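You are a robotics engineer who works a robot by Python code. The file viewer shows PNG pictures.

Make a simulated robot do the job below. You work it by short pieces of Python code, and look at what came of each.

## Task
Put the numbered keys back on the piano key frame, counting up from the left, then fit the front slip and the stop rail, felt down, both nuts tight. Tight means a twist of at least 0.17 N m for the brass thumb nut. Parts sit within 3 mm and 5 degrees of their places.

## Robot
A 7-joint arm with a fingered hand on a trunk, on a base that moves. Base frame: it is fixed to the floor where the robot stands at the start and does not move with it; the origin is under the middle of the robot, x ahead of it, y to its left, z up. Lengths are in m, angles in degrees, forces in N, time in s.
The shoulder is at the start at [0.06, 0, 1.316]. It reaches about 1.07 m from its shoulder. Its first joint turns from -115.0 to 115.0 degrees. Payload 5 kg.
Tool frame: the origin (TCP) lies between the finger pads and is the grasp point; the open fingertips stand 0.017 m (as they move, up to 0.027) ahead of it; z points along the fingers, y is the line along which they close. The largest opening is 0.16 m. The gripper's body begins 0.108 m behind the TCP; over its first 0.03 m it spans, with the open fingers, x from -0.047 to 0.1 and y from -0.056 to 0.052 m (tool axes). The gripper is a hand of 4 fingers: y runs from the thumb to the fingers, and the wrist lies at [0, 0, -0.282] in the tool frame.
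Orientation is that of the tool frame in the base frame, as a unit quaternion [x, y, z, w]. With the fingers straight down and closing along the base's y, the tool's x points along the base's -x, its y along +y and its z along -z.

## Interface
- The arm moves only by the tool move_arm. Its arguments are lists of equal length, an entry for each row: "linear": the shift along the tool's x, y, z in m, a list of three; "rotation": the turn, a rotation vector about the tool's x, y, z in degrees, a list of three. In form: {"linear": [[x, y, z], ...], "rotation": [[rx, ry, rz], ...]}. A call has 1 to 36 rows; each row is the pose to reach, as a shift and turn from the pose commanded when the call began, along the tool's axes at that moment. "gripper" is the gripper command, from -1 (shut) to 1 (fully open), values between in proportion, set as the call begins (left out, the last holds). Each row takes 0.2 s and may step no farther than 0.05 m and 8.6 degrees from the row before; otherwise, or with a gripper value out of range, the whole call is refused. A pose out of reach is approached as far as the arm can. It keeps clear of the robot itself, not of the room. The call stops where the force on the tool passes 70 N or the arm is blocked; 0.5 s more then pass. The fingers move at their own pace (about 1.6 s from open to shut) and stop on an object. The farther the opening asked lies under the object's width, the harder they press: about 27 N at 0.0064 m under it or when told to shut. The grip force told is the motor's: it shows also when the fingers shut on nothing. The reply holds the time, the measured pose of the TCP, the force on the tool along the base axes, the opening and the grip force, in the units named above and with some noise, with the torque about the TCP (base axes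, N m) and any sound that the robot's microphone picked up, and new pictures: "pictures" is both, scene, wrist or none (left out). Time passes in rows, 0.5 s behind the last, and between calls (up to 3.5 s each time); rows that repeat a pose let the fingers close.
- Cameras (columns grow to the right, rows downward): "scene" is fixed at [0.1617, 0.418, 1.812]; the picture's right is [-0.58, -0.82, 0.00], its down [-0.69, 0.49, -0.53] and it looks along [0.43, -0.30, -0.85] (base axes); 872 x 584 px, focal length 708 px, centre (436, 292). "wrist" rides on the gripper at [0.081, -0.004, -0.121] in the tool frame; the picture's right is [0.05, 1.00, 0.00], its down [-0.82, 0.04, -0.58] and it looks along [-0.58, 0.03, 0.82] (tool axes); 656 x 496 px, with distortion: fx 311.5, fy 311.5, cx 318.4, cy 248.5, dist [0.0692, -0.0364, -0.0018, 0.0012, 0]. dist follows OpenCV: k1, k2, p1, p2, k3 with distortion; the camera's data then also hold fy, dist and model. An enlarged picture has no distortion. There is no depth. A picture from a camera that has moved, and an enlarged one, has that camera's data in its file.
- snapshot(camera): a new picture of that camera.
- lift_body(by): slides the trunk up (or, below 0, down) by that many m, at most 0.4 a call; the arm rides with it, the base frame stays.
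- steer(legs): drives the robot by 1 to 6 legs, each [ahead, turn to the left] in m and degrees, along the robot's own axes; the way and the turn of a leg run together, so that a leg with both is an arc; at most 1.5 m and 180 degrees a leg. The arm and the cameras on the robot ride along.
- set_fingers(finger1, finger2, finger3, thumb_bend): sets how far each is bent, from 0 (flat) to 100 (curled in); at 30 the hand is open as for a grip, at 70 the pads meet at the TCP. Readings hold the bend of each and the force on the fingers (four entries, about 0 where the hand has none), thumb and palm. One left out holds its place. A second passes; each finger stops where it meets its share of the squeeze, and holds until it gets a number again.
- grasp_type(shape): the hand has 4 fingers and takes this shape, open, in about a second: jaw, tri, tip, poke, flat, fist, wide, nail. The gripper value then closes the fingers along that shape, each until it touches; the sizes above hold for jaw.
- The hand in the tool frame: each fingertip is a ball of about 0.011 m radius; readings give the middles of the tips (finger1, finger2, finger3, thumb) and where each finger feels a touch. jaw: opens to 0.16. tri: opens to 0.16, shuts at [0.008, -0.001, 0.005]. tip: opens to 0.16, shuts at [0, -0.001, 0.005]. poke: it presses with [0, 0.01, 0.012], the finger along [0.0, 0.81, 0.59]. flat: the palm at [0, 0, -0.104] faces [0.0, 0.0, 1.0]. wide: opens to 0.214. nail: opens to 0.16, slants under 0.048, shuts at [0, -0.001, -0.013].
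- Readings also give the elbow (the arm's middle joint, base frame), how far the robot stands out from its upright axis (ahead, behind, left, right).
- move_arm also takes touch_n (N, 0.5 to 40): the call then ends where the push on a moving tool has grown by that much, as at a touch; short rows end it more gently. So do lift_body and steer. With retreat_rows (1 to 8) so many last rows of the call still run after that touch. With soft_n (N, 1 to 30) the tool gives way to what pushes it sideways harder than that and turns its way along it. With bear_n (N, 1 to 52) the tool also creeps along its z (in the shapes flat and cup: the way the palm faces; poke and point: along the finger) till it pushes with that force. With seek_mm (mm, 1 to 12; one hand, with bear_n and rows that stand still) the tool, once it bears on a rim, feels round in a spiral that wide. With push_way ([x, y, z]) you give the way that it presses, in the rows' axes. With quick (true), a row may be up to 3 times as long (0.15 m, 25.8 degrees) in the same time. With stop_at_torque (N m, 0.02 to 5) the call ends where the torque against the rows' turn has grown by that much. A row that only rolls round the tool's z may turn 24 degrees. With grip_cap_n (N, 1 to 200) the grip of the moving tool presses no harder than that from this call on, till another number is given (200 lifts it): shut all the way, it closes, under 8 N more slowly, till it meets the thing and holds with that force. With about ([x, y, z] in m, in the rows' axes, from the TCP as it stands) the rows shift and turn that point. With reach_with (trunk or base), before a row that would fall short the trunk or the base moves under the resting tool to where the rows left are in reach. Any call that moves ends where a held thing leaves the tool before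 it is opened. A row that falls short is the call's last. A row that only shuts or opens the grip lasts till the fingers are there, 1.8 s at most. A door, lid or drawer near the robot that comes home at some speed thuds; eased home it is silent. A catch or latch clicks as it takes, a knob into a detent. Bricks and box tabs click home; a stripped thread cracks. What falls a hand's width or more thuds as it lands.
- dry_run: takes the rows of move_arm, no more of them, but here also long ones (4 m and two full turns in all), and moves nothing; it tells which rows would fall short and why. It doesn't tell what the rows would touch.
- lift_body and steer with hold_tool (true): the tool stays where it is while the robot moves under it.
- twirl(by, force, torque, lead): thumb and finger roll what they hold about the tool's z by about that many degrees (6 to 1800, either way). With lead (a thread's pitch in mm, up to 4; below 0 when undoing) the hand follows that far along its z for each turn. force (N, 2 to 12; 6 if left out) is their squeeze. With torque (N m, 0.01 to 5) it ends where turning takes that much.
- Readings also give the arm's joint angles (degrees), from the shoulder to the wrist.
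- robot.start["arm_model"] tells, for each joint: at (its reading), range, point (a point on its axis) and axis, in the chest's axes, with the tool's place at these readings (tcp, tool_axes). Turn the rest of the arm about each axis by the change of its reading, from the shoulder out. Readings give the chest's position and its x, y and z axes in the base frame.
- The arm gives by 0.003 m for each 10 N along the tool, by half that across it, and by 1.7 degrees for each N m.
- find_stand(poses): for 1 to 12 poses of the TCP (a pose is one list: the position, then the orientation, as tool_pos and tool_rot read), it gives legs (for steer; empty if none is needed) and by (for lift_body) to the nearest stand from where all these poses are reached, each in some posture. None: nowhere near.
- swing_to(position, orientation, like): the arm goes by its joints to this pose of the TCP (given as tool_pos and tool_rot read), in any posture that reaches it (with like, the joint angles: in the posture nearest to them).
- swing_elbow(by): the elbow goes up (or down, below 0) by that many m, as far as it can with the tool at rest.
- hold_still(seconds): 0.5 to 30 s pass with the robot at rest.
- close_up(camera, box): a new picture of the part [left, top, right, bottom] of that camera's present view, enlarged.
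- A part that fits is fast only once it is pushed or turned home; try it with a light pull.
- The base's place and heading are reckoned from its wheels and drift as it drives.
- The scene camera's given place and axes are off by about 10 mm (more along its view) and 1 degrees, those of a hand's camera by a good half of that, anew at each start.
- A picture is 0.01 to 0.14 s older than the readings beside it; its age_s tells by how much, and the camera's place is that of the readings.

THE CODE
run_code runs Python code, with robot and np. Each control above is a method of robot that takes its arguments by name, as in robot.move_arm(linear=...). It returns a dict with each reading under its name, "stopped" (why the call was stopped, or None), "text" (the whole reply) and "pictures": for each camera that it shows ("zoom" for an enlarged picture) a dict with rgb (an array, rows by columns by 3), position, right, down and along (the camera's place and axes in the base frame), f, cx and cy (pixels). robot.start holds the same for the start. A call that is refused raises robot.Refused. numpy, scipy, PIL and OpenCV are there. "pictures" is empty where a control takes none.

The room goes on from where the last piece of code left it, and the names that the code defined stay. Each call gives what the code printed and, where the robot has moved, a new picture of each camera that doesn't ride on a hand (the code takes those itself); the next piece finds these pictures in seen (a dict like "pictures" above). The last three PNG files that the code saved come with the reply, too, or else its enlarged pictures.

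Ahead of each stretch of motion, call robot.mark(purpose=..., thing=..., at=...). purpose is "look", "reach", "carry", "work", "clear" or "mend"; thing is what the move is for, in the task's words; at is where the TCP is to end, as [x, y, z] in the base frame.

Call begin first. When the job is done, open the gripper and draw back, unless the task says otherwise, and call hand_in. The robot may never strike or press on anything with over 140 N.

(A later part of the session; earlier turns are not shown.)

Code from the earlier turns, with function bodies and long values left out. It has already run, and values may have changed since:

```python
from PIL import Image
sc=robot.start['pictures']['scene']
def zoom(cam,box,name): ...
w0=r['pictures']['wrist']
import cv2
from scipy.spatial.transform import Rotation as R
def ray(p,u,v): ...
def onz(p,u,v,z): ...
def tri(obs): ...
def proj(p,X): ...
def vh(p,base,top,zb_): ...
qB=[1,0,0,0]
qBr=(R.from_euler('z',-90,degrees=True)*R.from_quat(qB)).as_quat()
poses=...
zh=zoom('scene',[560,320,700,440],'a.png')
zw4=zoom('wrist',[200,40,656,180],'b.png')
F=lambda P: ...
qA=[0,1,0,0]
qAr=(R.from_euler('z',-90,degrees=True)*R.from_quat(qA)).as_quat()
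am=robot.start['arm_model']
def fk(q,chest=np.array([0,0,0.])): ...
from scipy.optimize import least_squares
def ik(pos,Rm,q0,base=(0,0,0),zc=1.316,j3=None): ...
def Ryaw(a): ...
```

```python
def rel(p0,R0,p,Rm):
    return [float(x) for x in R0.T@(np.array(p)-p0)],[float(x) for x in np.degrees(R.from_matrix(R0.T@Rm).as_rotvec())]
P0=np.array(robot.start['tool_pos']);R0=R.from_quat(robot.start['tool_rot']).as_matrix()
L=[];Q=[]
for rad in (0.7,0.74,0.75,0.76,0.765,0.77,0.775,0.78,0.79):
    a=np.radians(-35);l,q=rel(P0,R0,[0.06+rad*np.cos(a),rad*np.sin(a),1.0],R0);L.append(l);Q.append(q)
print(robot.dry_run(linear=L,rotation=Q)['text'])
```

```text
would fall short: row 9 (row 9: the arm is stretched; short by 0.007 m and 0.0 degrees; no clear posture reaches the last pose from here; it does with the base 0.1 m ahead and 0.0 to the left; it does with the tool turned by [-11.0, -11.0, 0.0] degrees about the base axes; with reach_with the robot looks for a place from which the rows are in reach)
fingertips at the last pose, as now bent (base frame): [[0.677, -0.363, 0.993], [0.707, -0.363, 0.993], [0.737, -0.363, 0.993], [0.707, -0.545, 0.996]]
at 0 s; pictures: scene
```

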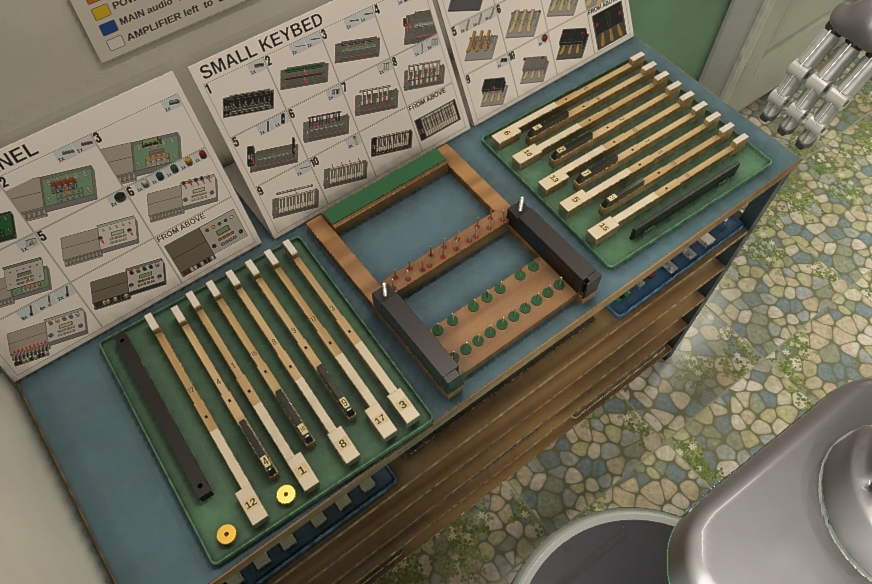

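```python
def cu(cam,box):
    return robot.close_up(camera=cam,box=[int(b) for b in box])['pictures']['zoom']
def mosaic(cam,box,S=4):
    # one big undistorted picture out of enlarged tiles
    W,H=(872,584) if cam=='scene' else (656,496)
    tw,th=int(W/S),int(H/S)
    tiles=[]
    nx=max(1,int(np.ceil((box[2]-box[0]-6)/(tw-6))));ny=max(1,int(np.ceil((box[3]-box[1]-6)/(th-6))))
    xs=np.linspace(box[0],max(box[0],box[2]-tw),nx);ys=np.linspace(box[1],max(box[1],box[3]-th),ny)
    for y in ys:
        for x in xs:
            x=min(x,W-tw);y=min(y,H-th)
            tiles.append(cu(cam,[x,y,x+tw,y+th]))
    f=max(t['f'] for t in tiles)
    ext=np.array([[(-t['cx'])/t['f'],(-t['cy'])/t['f'],(t['rgb'].shape[1]-1-t['cx'])/t['f'],(t['rgb'].shape[0]-1-t['cy'])/t['f']] for t in tiles])
    x0,y0=ext[:,0].min(),ext[:,1].min();x1,y1=ext[:,2].max(),ext[:,3].max()
    Wm,Hm=int((x1-x0)*f)+1,int((y1-y0)*f)+1
    out=np.zeros((Hm,Wm,3),np.uint8)
    for t in tiles:
        s=f/t['f'];M=np.array([[s,0,-x0*f-s*t['cx']],[0,s,-y0*f-s*t['cy']]])
        im=cv2.warpAffine(t['rgb'],M,(Wm,Hm),flags=cv2.INTER_LINEAR)
        m=cv2.warpAffine(np.full(t['rgb'].shape[:2],255,np.uint8),M,(Wm,Hm),flags=cv2.INTER_LINEAR)==255
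        out[m]=im[m]
    p={k:tiles[0][k] for k in ('position','right','down','along')};p.update(rgb=out,f=f,cx=-x0*f,cy=-y0*f);return p
import time
t=time.time();M0=mosaic('scene',[90,30,810,580],S=6);print(time.time()-t,M0['rgb'].shape,M0['f'])
robot.mark(purpose='reach',thing='key 1',at=[0.738,0.397,0.85])
r=robot.steer(legs=[[0.149,-22]]);print(r['text'])
print({k:v for k,v in r['pictures']['scene'].items() if k!='rgb'})
Image.fromarray(r['pictures']['scene']['rgb']).save('a.png')
```

```text
55.18723106384277 (3308, 4330, 3) 4260.4
time_s: 1.9
tool_pos: [0.3795, -0.6314, 1.1053]
tool_rot: [0.196, 0.981, -0.001, -0.001]
contact_force: [0.1, -0.2, 1.0]
wrist_torque: [0.01, 0.0, -0.02]
grip_width: 0.16
gripper_force: 0.1
shape: jaw
bend: [30.0, 30.0, 30.0, 30.0]
finger forces: [0.0, 0.1, 0.0, 0.0, 0.0, 0.1]
fingertips: [[0.0302, 0.0897, 0.0067], [0.0003, 0.0902, 0.006], [-0.0299, 0.0901, 0.0065], [-0.0002, -0.0915, 0.004]]
joint angles: [81.1, 47.6, 46.3, 88.9, -57.5, 70.8, -134.3]
elbow: [0.1556, -0.3523, 1.5576]
trunk travel left (down, up): [-0.925, 0.065]
robot x, y, heading: [0.1429, -0.0256, -22.8]
stands out: [0.516, 0.302, 0.345, 0.575]
chest position: [0.1443, -0.0273, 1.3172]
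chest axes: [[0.9238, -0.383, -0.0003], [0.383, 0.9238, 0.0003], [0.0001, -0.0004, 1.0]]
{'position': array([0.1617, 0.418 , 1.812 ]), 'right': array([-0.5779, -0.8161,  0.    ]), 'down': array([-0.6944,  0.4917, -0.5253]), 'along': array([ 0.4287, -0.3036, -0.8509]), 'f': 708.4, 'cx': 436.0, 'cy': 292.0, 'age_s': 0.021}
at 2 s; pictures: scene, a.png
```

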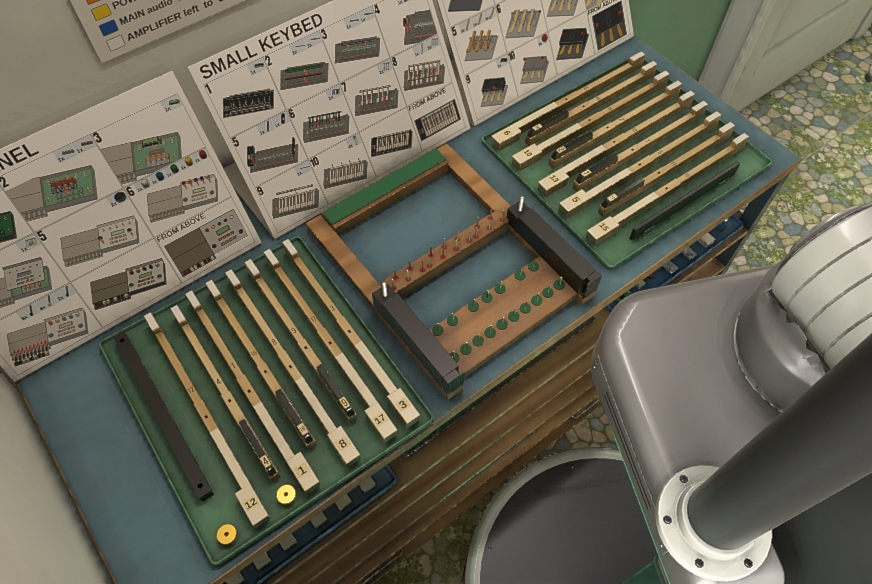

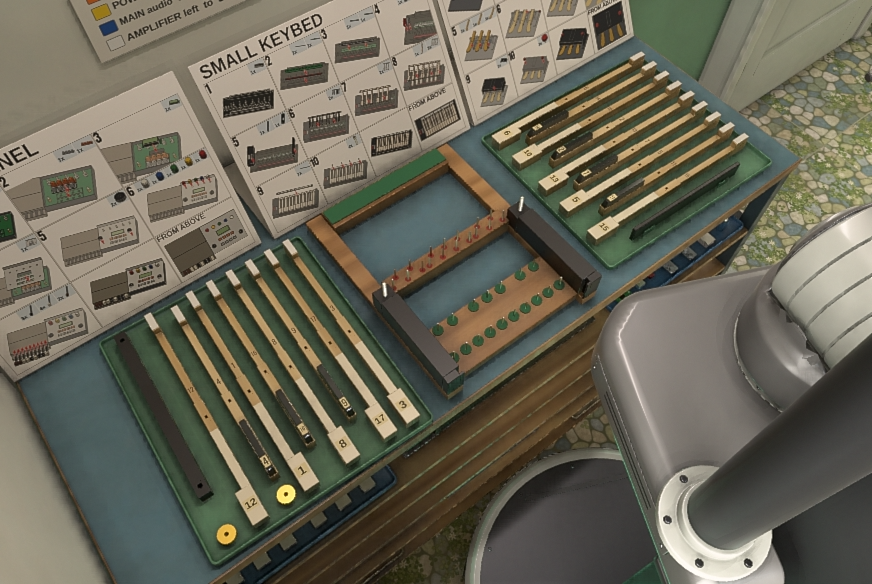

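```python
LOG=[]
def brief(r):
    print('t',r['time_s'],'stop',r['stopped'],'pos',r['tool_pos'],'rot',r['tool_rot'],'F',r['contact_force'],'T',r['wrist_torque'],'w',r['grip_width'],'gf',r['gripper_force'])
    print('  J',r['joint angles'],'chest',r['chest position'],'ff',r['finger forces'],'tips',r['fingertips'],{k:v for k,v in r.items() if k not in robot.start and k!='text'})
r_steer=r
r=robot.lift_body(by=-0.13);brief(r);r_l=r
def pose_of(r): return np.array(r['tool_pos']),R.from_quat(r['tool_rot']).as_matrix()
def azi(Rm): return np.degrees(np.arctan2(Rm[1,0],Rm[0,0]))
print(azi(pose_of(r_steer)[1]),azi(pose_of(r)[1]))
w=robot.snapshot(camera='wrist')['pictures']['wrist'];print({k:v for k,v in w.items() if k!='rgb'})
Image.fromarray(w['rgb']).save('a.png')
```

```text
t 4.0 stop None pos [0.3789, -0.6298, 0.978] rot [0.196, 0.981, -0.001, -0.001] F [0.1, -0.7, -0.2] T [0.02, 0.01, -0.01] w 0.16 gf 0.1
  J [81.0, 47.5, 46.2, 88.9, -57.4, 70.7, -134.3] chest [0.1439, -0.0269, 1.1859] ff [0.0, 0.1, 0.1, 0.0, 0.0, 0.0] tips [[0.0302, 0.0897, 0.0067], [0.0003, 0.0902, 0.006], [-0.0299, 0.0901, 0.0065], [-0.0002, -0.0915, 0.004]] {}
157.40249386812806 157.40249386812806
{'position': array([ 0.3024, -0.6038,  1.0971]), 'right': array([0.3344, 0.9425, 0.0016]), 'down': array([ 0.7694, -0.274 ,  0.577 ]), 'along': array([ 0.5442, -0.1916, -0.8168]), 'f': 311.5, 'cx': 318.4, 'cy': 248.5, 'fy': 311.5, 'dist': array([ 0.0692, -0.0364, -0.0018,  0.0012,  0.    ]), 'model': 'radial', 'age_s': 0.021}
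at 4 s; pictures: scene, a.png
```

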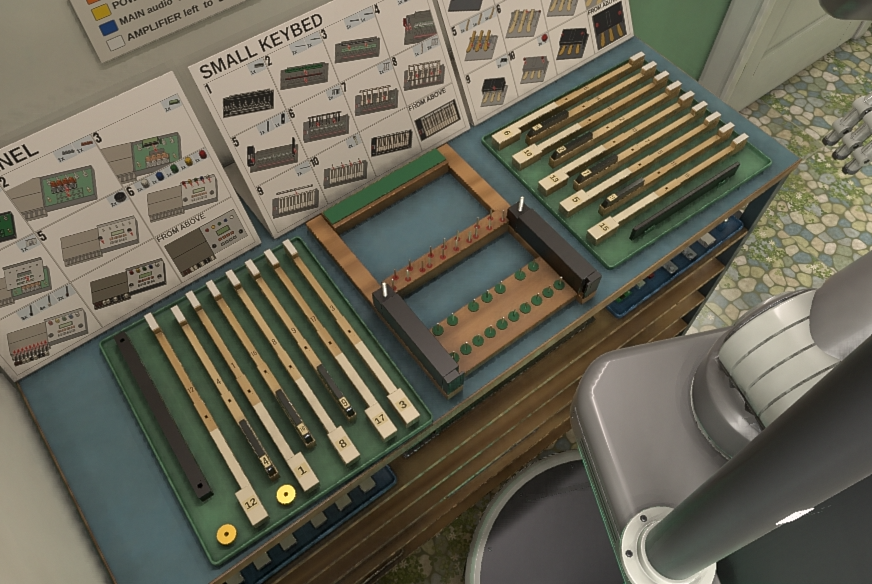

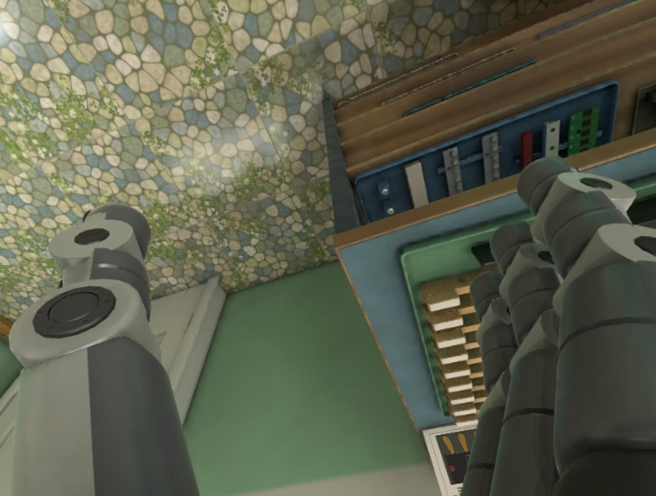

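```python
for i in range(3):
    w=robot.snapshot(camera='wrist')['pictures']['wrist'];print(w['position'],w['right'],w['along'],w['age_s'])
# nominal camera in tool frame from the start picture
def camR(p): return np.array([p['right'],p['down'],p['along']]).T
Rtc0=R0.T@camR(w0);ptc0=R0.T@(w0['position']-np.array([0.4488,-0.4669,1.1067]))
print(Rtc0,ptc0)
def tool_from_cam(p):
    Rt=camR(p)@Rtc0.T;U,_,V=np.linalg.svd(Rt);Rt=U@V;return p['position']-Rt@ptc0,Rt
pt,Rt=tool_from_cam(w);print(pt,azi(Rt),Rt)
from scipy.spatial.transform import Slerp
from scipy.interpolate import CubicSpline,PchipInterpolator
CMD={'p':pt.copy(),'R':Rt.copy()}
def plan(wps,step=0.04,ang=7.5,ease=True,n=None):
    # wps: list of (pos,Rm); smooth curve from the commanded pose through them
    P=[CMD['p']]+[np.array(w[0],float) for w in wps];Rs=[CMD['R']]+[w[1] for w in wps]
    d=[max(np.linalg.norm(P[i+1]-P[i])/step,np.degrees(R.from_matrix(Rs[i].T@Rs[i+1]).magnitude())/ang,1e-3) for i in range(len(P)-1)]
    s=np.r_[0,np.cumsum(d)]
    cp=PchipInterpolator(s,np.array(P)) if len(P)>2 else (lambda t:P[0]+np.outer(t/s[-1],P[1]-P[0]))
    sl=Slerp(s,R.from_matrix(np.array(Rs)))
    N=n or int(np.ceil(s[-1]+(1.5 if ease and s[-1]>1 else 0)))
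    while True:
        if ease and N>=4:
            v=np.ones(N);v[0]=0.55;v[-1]=0.3;v[-2]=0.7
        else: v=np.ones(N)
        t=np.minimum(np.cumsum(v)/v.sum()*s[-1],s[-1])
        pp=cp(t);rr=sl(t).as_matrix()
        dp=np.linalg.norm(np.diff(np.vstack([P[0],pp]),axis=0),axis=1).max()
        ra=[Rs[0]]+list(rr);dr=max(np.degrees(R.from_matrix(ra[i].T@ra[i+1]).magnitude()) for i in range(N))
        if dp<0.049 and dr<8.4: break
        N+=1
    return list(zip(pp,rr))
def rows(path):
    L=[];Q=[]
    for p,Rm in path:
        l,q=rel(CMD['p'],CMD['R'],p,Rm);L.append(l);Q.append(q)
    return L,Q
def run(path,quiet=False,**kw):
    L,Q=rows(path)
    r=robot.move_arm(linear=L,rotation=Q,**kw)
    if r['stopped'] is None: CMD['p'],CMD['R']=np.array(path[-1][0]),np.array(path[-1][1])
    else: print('STOPPED',r['text'])
    LOG.append((CMD['p'].copy(),CMD['R'].copy(),{k:v for k,v in r.items() if k!='pictures'}))
    if not quiet:
        print('cmd',CMD['p'],round(azi(CMD['R']),2),'rows',len(L));brief(r)
    return r
def dry(path):
    L,Q=rows(path);print(len(L),robot.dry_run(linear=L,rotation=Q)['text'])
W1=[([0.64,-0.27,0.98],Ryaw(100))];W2=[([0.75,0.0,0.98],Ryaw(45))];W3=[([0.74,0.397,0.93],Ryaw(0))]
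dry(plan(W1+W2+W3))
```

```text
[ 0.3024 -0.6038  1.0971] [0.3344 0.9425 0.0016] [ 0.5442 -0.1916 -0.8168] 0.021
[ 0.3024 -0.6038  1.0971] [0.3344 0.9425 0.0016] [ 0.5442 -0.1916 -0.8168] 0.021
[ 0.3024 -0.6038  1.0971] [0.3344 0.9425 0.0016] [ 0.5442 -0.1916 -0.8168] 0.021
[[ 0.0513 -0.816  -0.5758]
 [ 0.9987  0.0419  0.0296]
 [ 0.     -0.5766  0.8171]] [ 0.0812 -0.0034 -0.1211]
[ 0.3789 -0.6315  0.976 ] 157.52537137602963 [[-0.924   0.3823  0.001 ]
 [ 0.3823  0.924   0.0014]
 [-0.0004  0.0017 -1.    ]]
30 every row is in reach
fingertips at the last pose, as now bent (base frame): [[0.771, 0.308, 0.923], [0.741, 0.308, 0.923], [0.711, 0.308, 0.923], [0.741, 0.49, 0.925]]
at 4 s; pictures: scene
```

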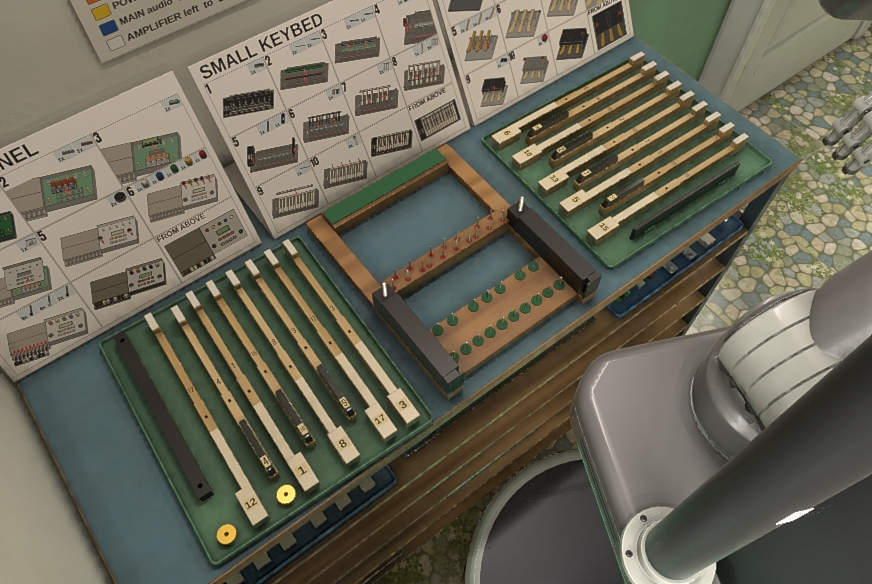

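```python
VIEWS={}
def view(name,box=None,S=2):
    w=robot.snapshot(camera='wrist')['pictures']['wrist']
    m=mosaic('wrist',box or [0,0,656,496],S=S)
    m['raw']=w;m['cmd']=(CMD['p'].copy(),CMD['R'].copy());VIEWS[name]=m
    pt,Rt=tool_from_cam(w);print(name,'cam-derived tool',pt,'diff mm',1000*(pt-CMD['p']),'rot diff',np.degrees(R.from_matrix(Rt@CMD['R'].T).as_rotvec()),m['rgb'].shape,m['f'])
    return m
robot.mark(purpose='reach',thing='key 1',at=[0.738,0.397,0.85])
r=run(plan([([0.66,-0.28,0.98],Ryaw(95))]))
v1=view('v1',[100,20,560,470],S=3);Image.fromarray(v1['rgb']).save('a.png')
r=run(plan([([0.745,0.0,0.975],Ryaw(45))]))
v2=view('v2',[100,20,560,470],S=3);Image.fromarray(v2['rgb']).save('b.png')
```

```text
cmd [ 0.66 -0.28  0.98] 95.0 rows 13
t 7.1 stop None pos [0.6594, -0.2791, 0.9819] rot [0.675, 0.738, -0.002, 0.002] F [0.6, 0.9, -0.3] T [0.03, -0.02, 0.0] w 0.16 gf 0.1
  J [37.9, 33.6, 42.9, 108.5, -45.6, 57.8, -22.7] chest [0.144, -0.0267, 1.1861] ff [0.0, 0.0, 0.1, 0.1, 0.0, 0.1] tips [[0.0302, 0.0897, 0.0067], [0.0003, 0.0902, 0.006], [-0.0299, 0.0901, 0.0065], [-0.0002, -0.0915, 0.004]] {"joints allow a turn about the tool's z of": [330.0, -160.0]}
v1 cam-derived tool [ 0.6588 -0.2791  0.9805] diff mm [-1.1802  0.8775  0.4864] rot diff [-0.4062 -0.0654  0.154 ] (1376, 1398, 3) 966.6
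cmd [0.745 0.    0.975] 45.0 rows 9
t 9.3 stop None pos [0.745, -0.0011, 0.9725] rot [0.924, 0.381, -0.002, 0.001] F [0.5, -0.7, 0.0] T [-0.01, -0.03, -0.01] w 0.16 gf 0.1
  J [-1.7, 36.1, 34.0, 101.8, -41.3, 58.8, 54.3] chest [0.1439, -0.0267, 1.1862] ff [0.1, 0.0, 0.0, 0.1, 0.0, 0.1] tips [[0.0302, 0.0897, 0.0067], [0.0003, 0.0902, 0.006], [-0.0299, 0.0901, 0.0065], [-0.0002, -0.0915, 0.004]] {"joints allow a turn about the tool's z of": [230.0, -240.0]}
v2 cam-derived tool [ 0.7432 -0.0006  0.9728] diff mm [-1.789  -0.5566 -2.1777] rot diff [-0.238   0.2824 -0.1724] (1376, 1398, 3) 966.6
at 9 s; pictures: scene, a.png, b.png
```

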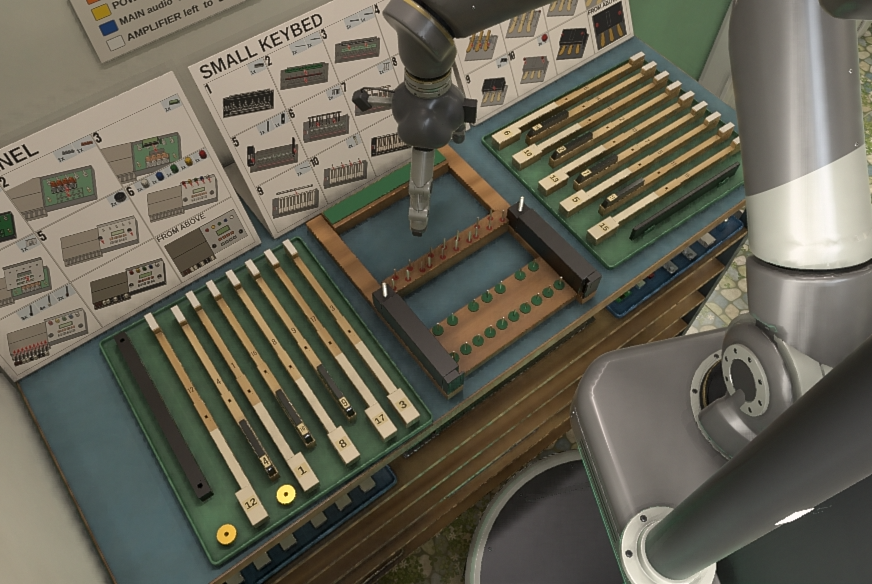

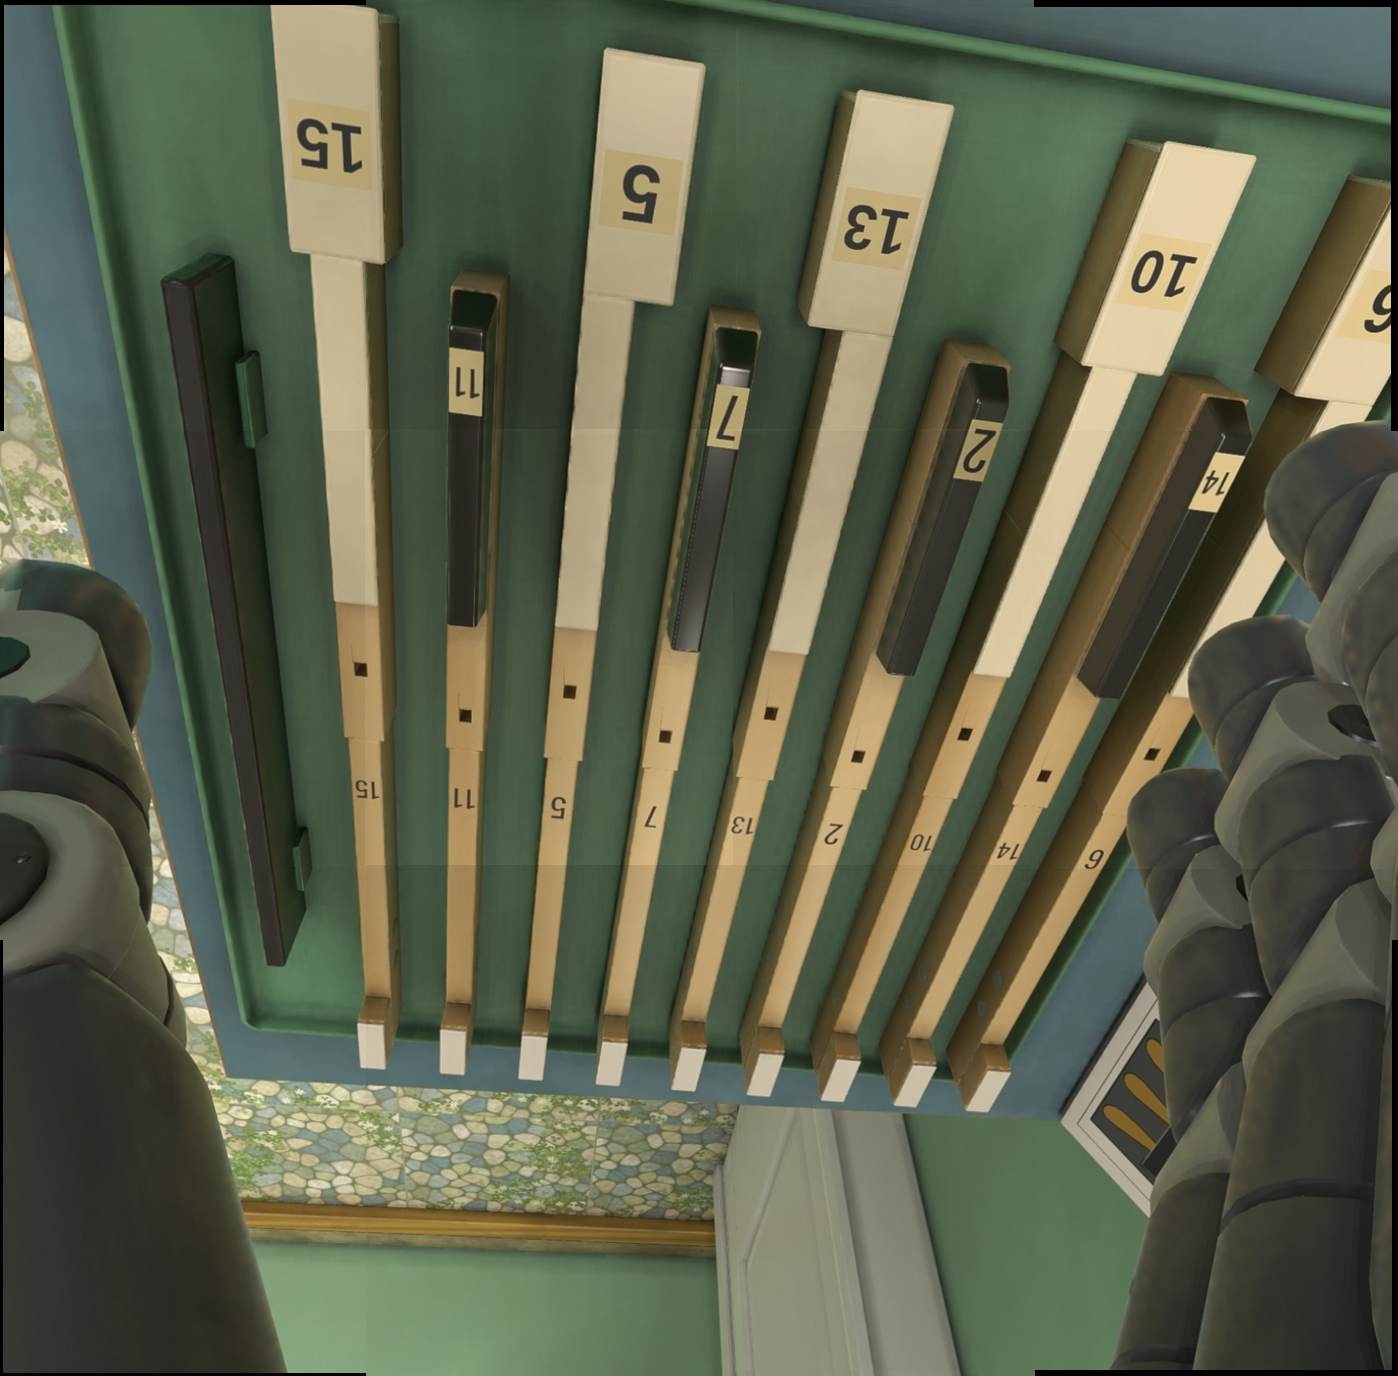

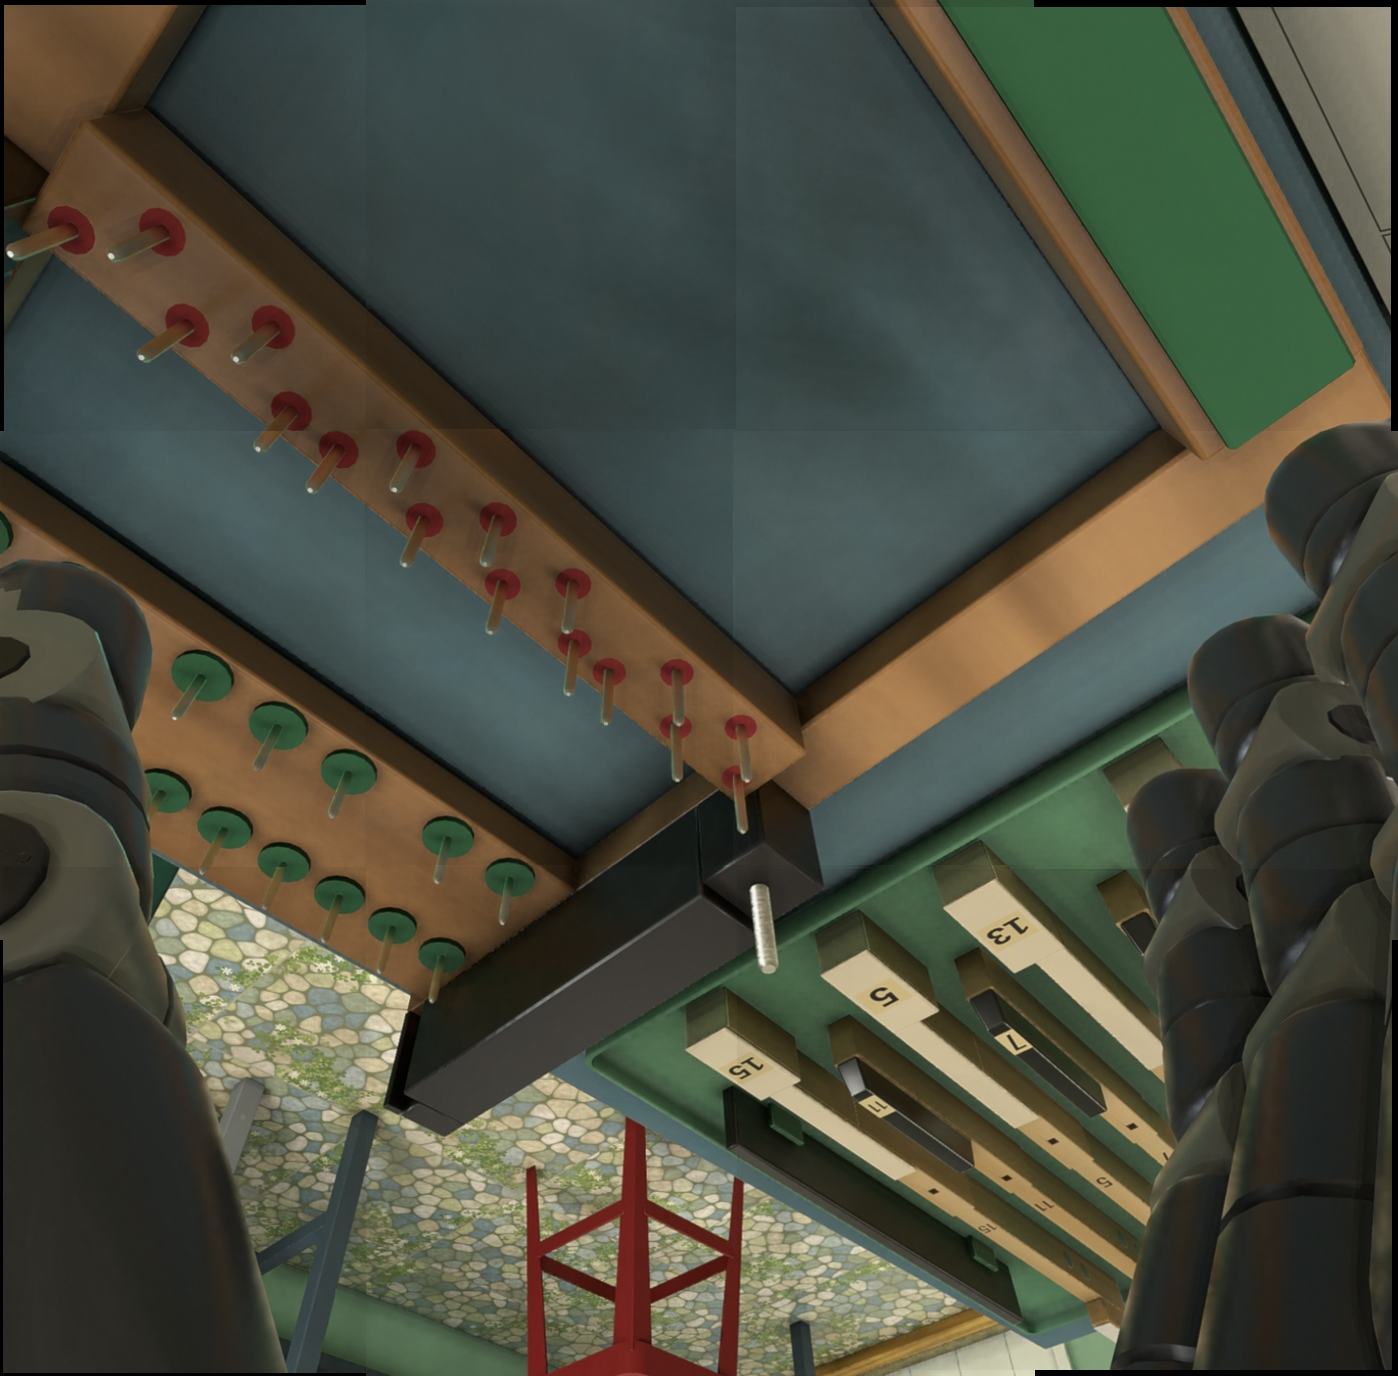

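```python
G=lambda w:-1+2*w/0.16
r=run(plan([([0.742,0.22,0.955],Ryaw(15)),([0.738,0.397,0.905],Ryaw(0))]),gripper=G(0.014))
v3=view('v3',[0,0,656,496],S=2);Image.fromarray(v3['rgb']).save('a.png')
u=proj(sc,[0.738,0.397,0.92]);print(u)
zs=zoom('scene',[int(u[0]-100),int(u[1]-95),int(u[0]+100),int(u[1]+40)],'b.png')
```

```text
cmd [0.738 0.397 0.905] 0.0 rows 12
t 12.1 stop None pos [0.739, 0.3983, 0.9034] rot [1.0, 0.0, 0.0, 0.002] F [0.9, 0.6, -0.2] T [0.0, -0.02, -0.02] w 0.0194 gf 13.0
  J [-50.5, 59.6, 22.4, 64.1, -42.0, 71.0, 121.7] chest [0.144, -0.0266, 1.1854] ff [0.0, 0.0, 0.0, 0.1, 0.0, 0.1] tips [[0.0306, 0.0146, 0.0055], [0.0002, 0.0153, 0.0052], [-0.0303, 0.0141, 0.0047], [0.0002, -0.0222, 0.0022]] {"joints allow a turn about the tool's z of": [110.0, -300.0]}
v3 cam-derived tool [0.7389 0.3993 0.9045] diff mm [ 0.9047  2.3207 -0.4933] rot diff [-0.128   0.14    0.0063] (1007, 1328, 3) 636.4
[214.9617 332.6238]
at 12 s; pictures: scene, a.png, b.png
```

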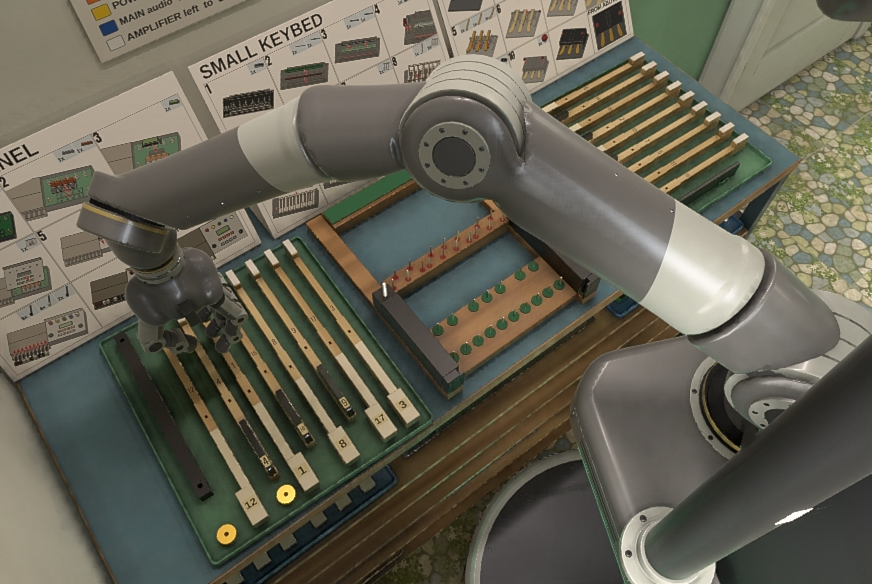

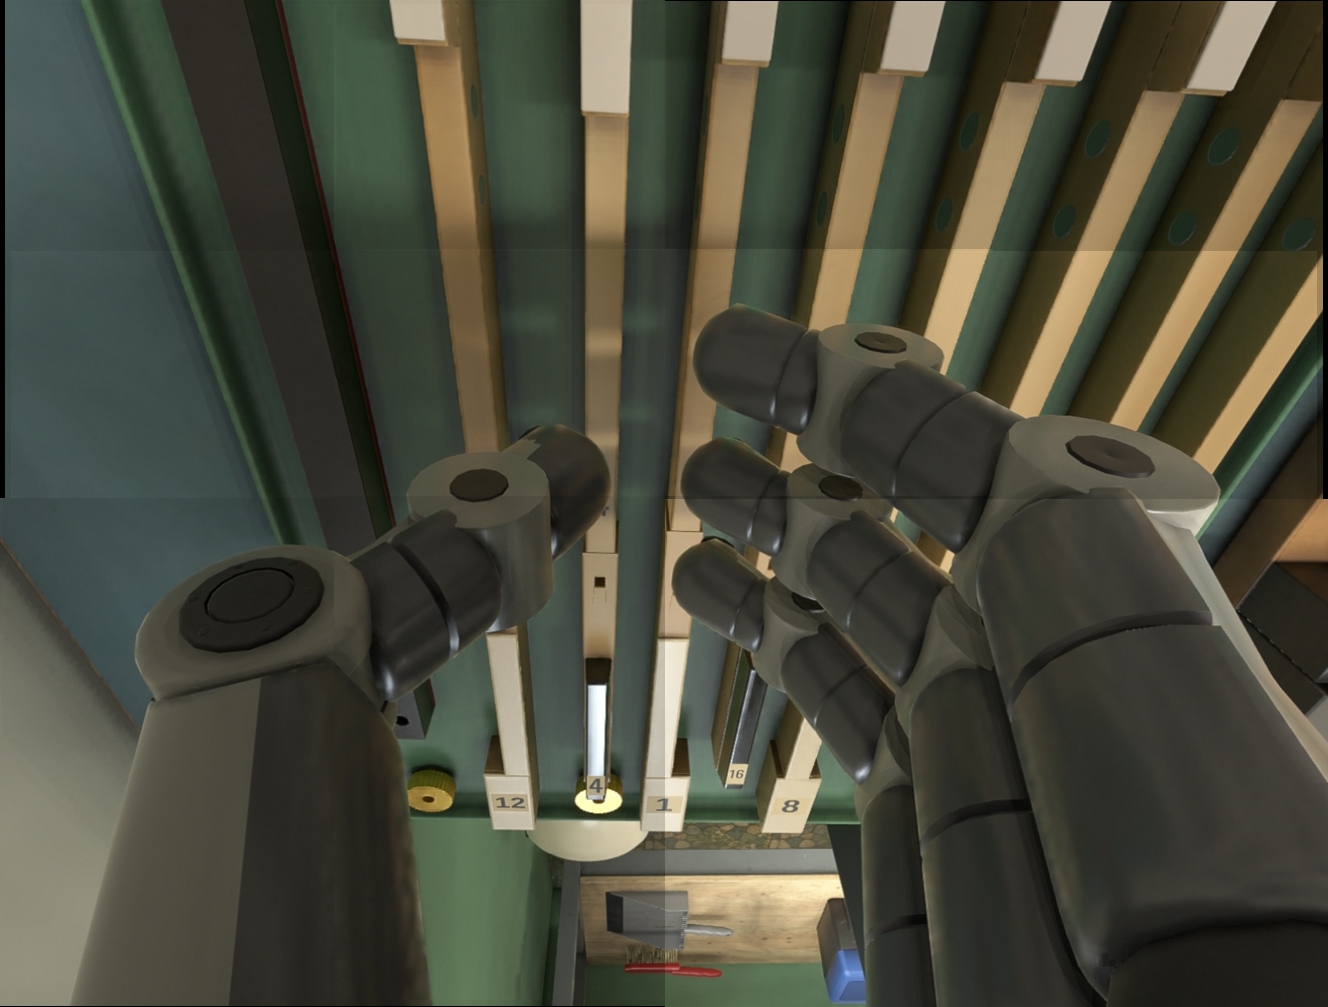

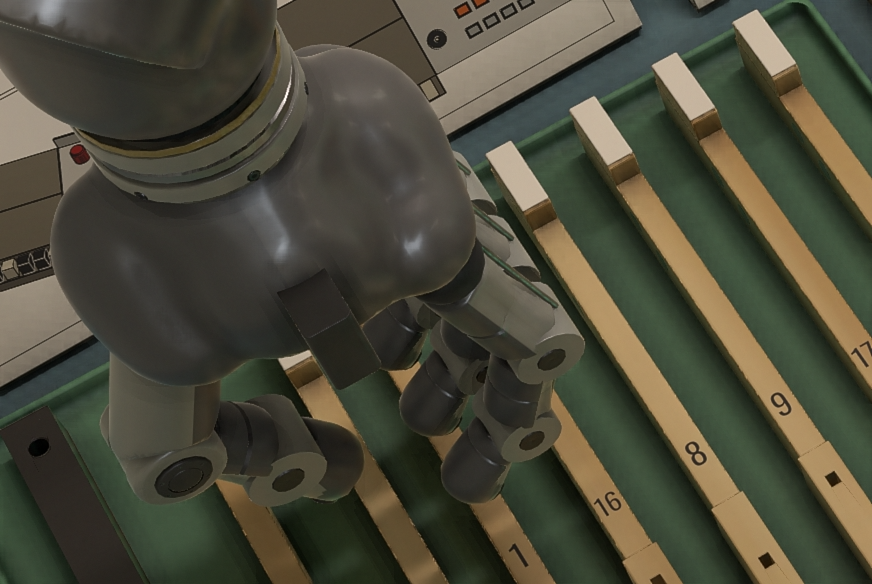

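```python
def toolcam(m,Rtc=None,ptc=None):
    Rtc=Rtc0 if Rtc is None else Rtc;ptc=ptc0 if ptc is None else ptc
    return dict(position=ptc,right=Rtc[:,0],down=Rtc[:,1],along=Rtc[:,2],f=m['f'],cx=m['cx'],cy=m['cy'])
tc=toolcam(v3)
def onx(p,u,v,x):
    o,d=ray(p,u,v);return o+d*(x-o[0])/d[0]
for f in r['fingertips']: print(f,proj(tc,f))
print('thumb tip',onx(tc,565,472,0),'cap',onx(tc,479,485,0.011),'cap2',onx(tc,250,597,0.013))
print('f2 tip',onx(tc,725,482,0),'cap',onx(tc,840,487,0.011))
print('f1 tip',onx(tc,746,357,0.03),'cap',onx(tc,881,342,0.041),'cap2',onx(tc,1111,455,0.042))
zt1=zoom('wrist',[215,130,450,320],'a.png')
r2=robot.dry_run(linear=[[0,0,0]],rotation=[[0,0,0]]);print(r2['text'])
zs2=zoom('scene',[int(u[0]-80),int(u[1]-40),int(u[0]+50),int(u[1]+40)],'b.png')
```

```text
[0.0306, 0.0146, 0.0055] [718.8561 353.2362]
[0.0002, 0.0153, 0.0052] [706.7661 476.066 ]
[-0.0303, 0.0141, 0.0047] [689.9898 574.0944]
[0.0002, -0.0222, 0.0022] [545.9348 476.143 ]
thumb tip [ 0.     -0.0181  0.0046] cap [ 0.011  -0.0321 -0.0184] cap2 [ 0.013  -0.058  -0.0529]
f2 tip [0.     0.0195 0.0033] cap [ 0.011   0.0399 -0.0136]
f1 tip [0.03   0.0204 0.0057] cap [ 0.041   0.0409 -0.0115] cap2 [ 0.042   0.0586 -0.0508]
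every row is in reach
fingertips at the last pose, as now bent (base frame): [[0.769, 0.383, 0.899], [0.739, 0.383, 0.899], [0.709, 0.383, 0.899], [0.739, 0.42, 0.901]]
at 12 s; pictures: scene, a.png, b.png
```

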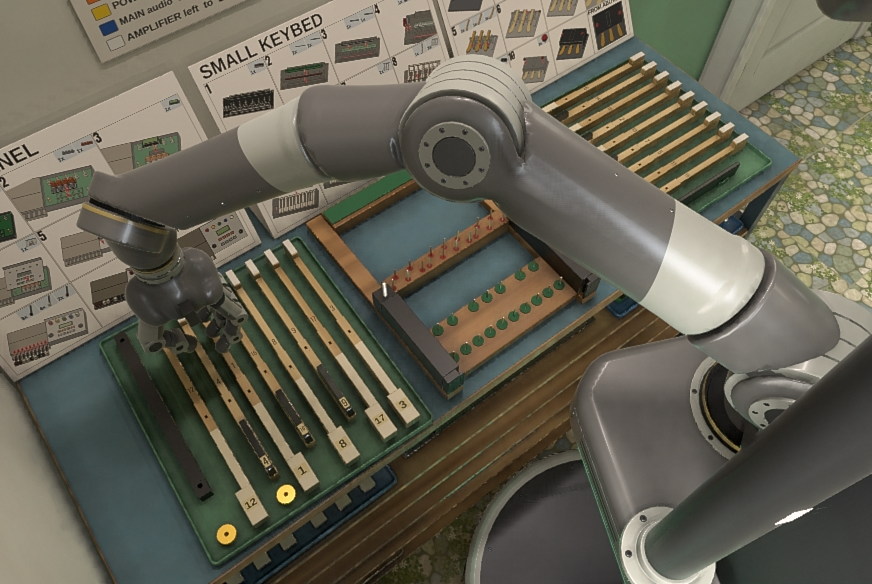

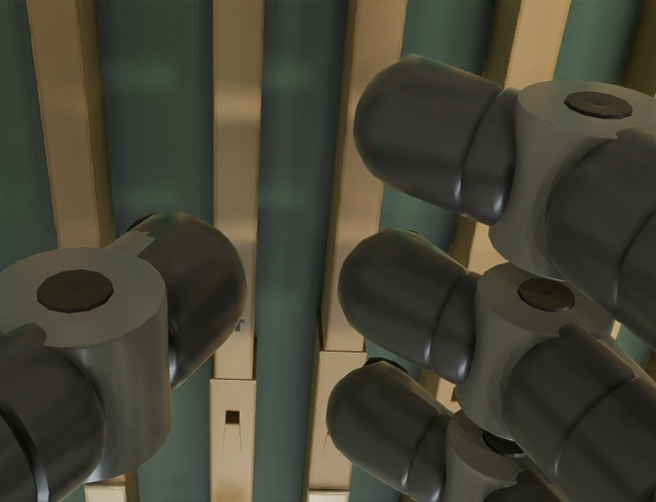

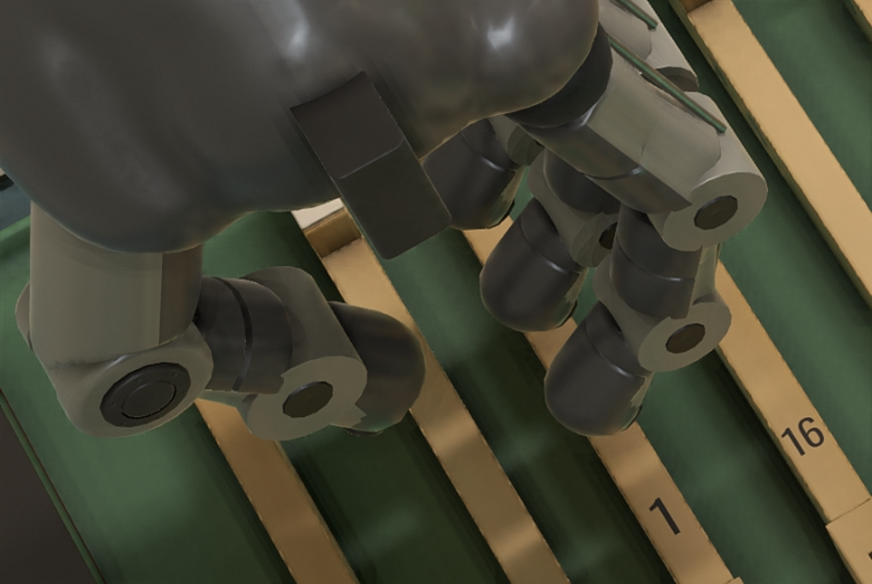

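```python
def hole_c(m,u,v,rad):
    u0,v0=int(round(u)),int(round(v));rad=int(rad)
    x0,y0=max(0,u0-rad),max(0,v0-rad)
    g=m['rgb'][y0:v0+rad+1,x0:u0+rad+1,0].astype(float)
    g=cv2.GaussianBlur(g,(0,0),0.7)
    hi_=np.percentile(g,75);best=None
    yy,xx=np.mgrid[:g.shape[0],:g.shape[1]]
    th=hi_*0.6
    n,lab,st,ce=cv2.connectedComponentsWithStats((g<th).astype(np.uint8))
    for i in range(1,n):
        x,y,w_,h_,a=st[i]
        if a<6 or x==0 or y==0 or x+w_==g.shape[1] or y+h_==g.shape[0]: continue
        d=np.hypot(ce[i][0]+x0-u,ce[i][1]+y0-v)
        if best is None or d<best[0]: best=(d,i)
    if best is None: return None
    mk=cv2.dilate((lab==best[1]).astype(np.uint8),np.ones((3,3)))>0
    lo_=np.percentile(g[lab==best[1]],50);hi2=np.median(g[(cv2.dilate(mk.astype(np.uint8),np.ones((5,5)))>0)&~mk])
    wt=np.clip((hi2-g)/(hi2-lo_)*1.4-0.2,0,1)*mk
    return np.array([(wt*xx).sum()/wt.sum()+x0,(wt*yy).sum()/wt.sum()+y0])
def discs(m,color,box=None,amin=150):
    im=cv2.GaussianBlur(m['rgb'],(0,0),1).astype(float);r_,g_,b_=im[...,0],im[...,1],im[...,2]
    mk=(r_>2.15*g_)&(r_>50) if color=='red' else (g_>1.05*r_)&(g_>1.2*b_)
    n,lab,st,ce=cv2.connectedComponentsWithStats(mk.astype(np.uint8));out=[]
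    for i in range(1,n):
        x,y,w_,h_,a=st[i]
        if a<amin or w_>150 or h_>150: continue
        if box and not(box[0]<ce[i][0]<box[2] and box[1]<ce[i][1]<box[3]): continue
        c=max(cv2.findContours((lab[y:y+h_,x:x+w_]==i).astype(np.uint8),cv2.RETR_LIST,cv2.CHAIN_APPROX_NONE)[0],key=len)[:,0,:].astype(np.float32)
        hull=cv2.convexHull(c);keep=np.array([abs(cv2.pointPolygonTest(hull,(float(p[0]),float(p[1])),True))<1.0 for p in c])
        if keep.sum()<15: continue
        e=cv2.fitEllipse(c[keep]);out.append((e[0][0]+x,e[0][1]+y,e[1][0],e[1][1],a))
    return np.array(out)
def crop(m,box,name=None,s=1,marks=None):
    x0,y0,x1,y1=[int(b) for b in box];x0=max(x0,0);y0=max(y0,0);im=m['rgb'][y0:y1,x0:x1].copy()
    if s!=1: im=cv2.resize(im,None,fx=s,fy=s,interpolation=cv2.INTER_CUBIC if s>1 else cv2.INTER_AREA)
    for q in (marks if marks is not None else []):
        c=((q[0]-x0+0.5)*s-0.5,(q[1]-y0+0.5)*s-0.5);cv2.circle(im,(int(c[0]*16),int(c[1]*16)),24,(0,255,255),-1,cv2.LINE_AA,4)
    if name: Image.fromarray(im).save(name)
    return im
def s2m(m,p,u,v): return np.array([(u-p['cx'])/p['f']*m['f']+m['cx'],(v-p['cy'])/p['f']*m['f']+m['cy']])
b0=np.r_[s2m(M0,sc,370,185),s2m(M0,sc,610,400)];print(b0)
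dr=discs(M0,'red',list(b0));dg=discs(M0,'green',list(b0),600);print(dr.round(1));print(dg.round(1))
crop(M0,b0,'a.png',1,list(dr)+list(dg))
dr2=discs(v2,'red',[0,150,900,850],100);dg2=discs(v2,'green',[100,600,600,1020],500);print(dr2.round(1));print(dg2.round(1))
```

```text
[1683.8683  932.3896 3127.2562 2225.4246]
[[2397.4 1131.2   11.4   21.1  194. ]
 [2418.2 1134.2   10.9   23.1  201. ]
 [2479.5 1141.    25.5   33.3  511. ]
 [2316.8 1180.7   10.3   20.3  175. ]
 [2337.6 1184.1   12.4   23.2  218. ]
 [2400.3 1190.7   26.3   33.6  542. ]
 [2319.7 1241.4   27.1   33.7  556. ]
 [2197.7 1254.6   10.1   20.   175. ]
 [2218.1 1258.4   14.5   23.8  246. ]
 [2280.  1266.4   27.    34.2  562. ]
 [2118.9 1303.6   10.6   18.5  167. ]
 [2138.  1307.6   17.    25.3  276. ]
 [2201.5 1315.7   27.6   34.3  563. ]
 [2050.1 1356.1   27.8   34.4  485. ]
 [2122.  1365.7   27.9   34.5  562. ]
 [2041.1 1416.5   28.6   34.6  585. ]
 [1924.6 1434.3   28.6   35.   586. ]
 [1999.2 1442.8   28.7   35.1  589. ]
 [1837.2 1488.9   29.3   35.1  639. ]
 [1912.3 1497.3   29.2   35.1  602. ]
 [1832.1 1553.1   17.8   25.9  305. ]]
[[2666.  1421.5   58.    66.1 2993. ]
 [2585.8 1475.2   58.9   66.6 3068. ]
 [2821.1 1532.8   59.4   67.5 3122. ]
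 [2466.1 1554.4   62.4   66.5 3205. ]
 [2754.1 1578.9   60.    67.7 3162. ]
 [2386.4 1608.3   61.5   67.7 3253. ]
 [2686.4 1625.7   61.1   68.1 3233. ]
 [2305.8 1662.4   61.8   68.2 3288. ]
 [2617.9 1673.2   61.6   68.6 3313. ]
 [2548.3 1721.2   62.8   68.8 3383. ]
 [2179.6 1746.7   63.5   68.6 3452. ]
 [2477.7 1769.5   64.6   68.8 3452. ]
 [2091.2 1805.7   63.6   69.2 3511. ]
 [2406.2 1818.9   64.7   69.4 3512. ]
 [2333.7 1869.    65.    70.  3580. ]
 [2260.2 1919.6   65.8   70.4 3627. ]
 [2202.8 1968.9   34.7   55.8 1465. ]]
[[  70.8  229.6   36.4   52.6 1223. ]
 [ 161.9  231.6   37.6   51.1 1222. ]
 [ 186.9  325.    34.4   46.3 1037. ]
 [ 272.9  326.7   35.5   45.4 1046. ]
 [ 291.1  410.7   32.9   41.8  892. ]
 [ 415.5  448.6   32.8   39.1  809. ]
 [ 338.3  449.2   32.1   39.7  820. ]
 [ 497.6  519.2   30.9   35.9  694. ]
 [ 424.   519.4   29.9   36.2  729. ]
 [ 572.7  583.5   28.6   33.3  601. ]
 [ 502.3  584.    27.9   34.   640. ]
 [ 574.2  643.1   25.8   31.7  486. ]
 [ 608.6  671.6   25.    31.   465. ]
 [ 676.5  672.4   24.9   30.9  460. ]
 [ 665.8  725.8    9.3   20.4  144. ]
 [ 740.3  726.9   22.2   29.3  411. ]
 [ 685.5  728.     8.1   16.7  115. ]
 [ 730.6  775.8   13.9   20.1  188. ]]
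[[ 201.9  675.7   47.1   62.6 2368. ]
 [ 277.8  725.7   44.7   58.5 2110. ]
 [ 348.3  772.    42.3   55.4 1894. ]
 [ 166.1  790.8   37.5   50.9 1445. ]
 [ 224.6  827.7   37.9   54.6 1647. ]
 [ 447.4  837.2   39.1   51.2 1638. ]
 [ 283.6  862.4   36.2   52.  1463. ]
 [ 125.9  902.1   50.5  124.8  901. ]
 [ 509.4  877.5   36.2   49.2 1454. ]
 [ 339.1  895.    35.    49.7 1388. ]
 [ 391.8  925.8   33.1   47.9 1270. ]
 [ 441.6  955.3   31.9   46.2 1190. ]
 [ 324.6  957.5   24.    55.1  568. ]]
at 12 s; pictures: a.png
```

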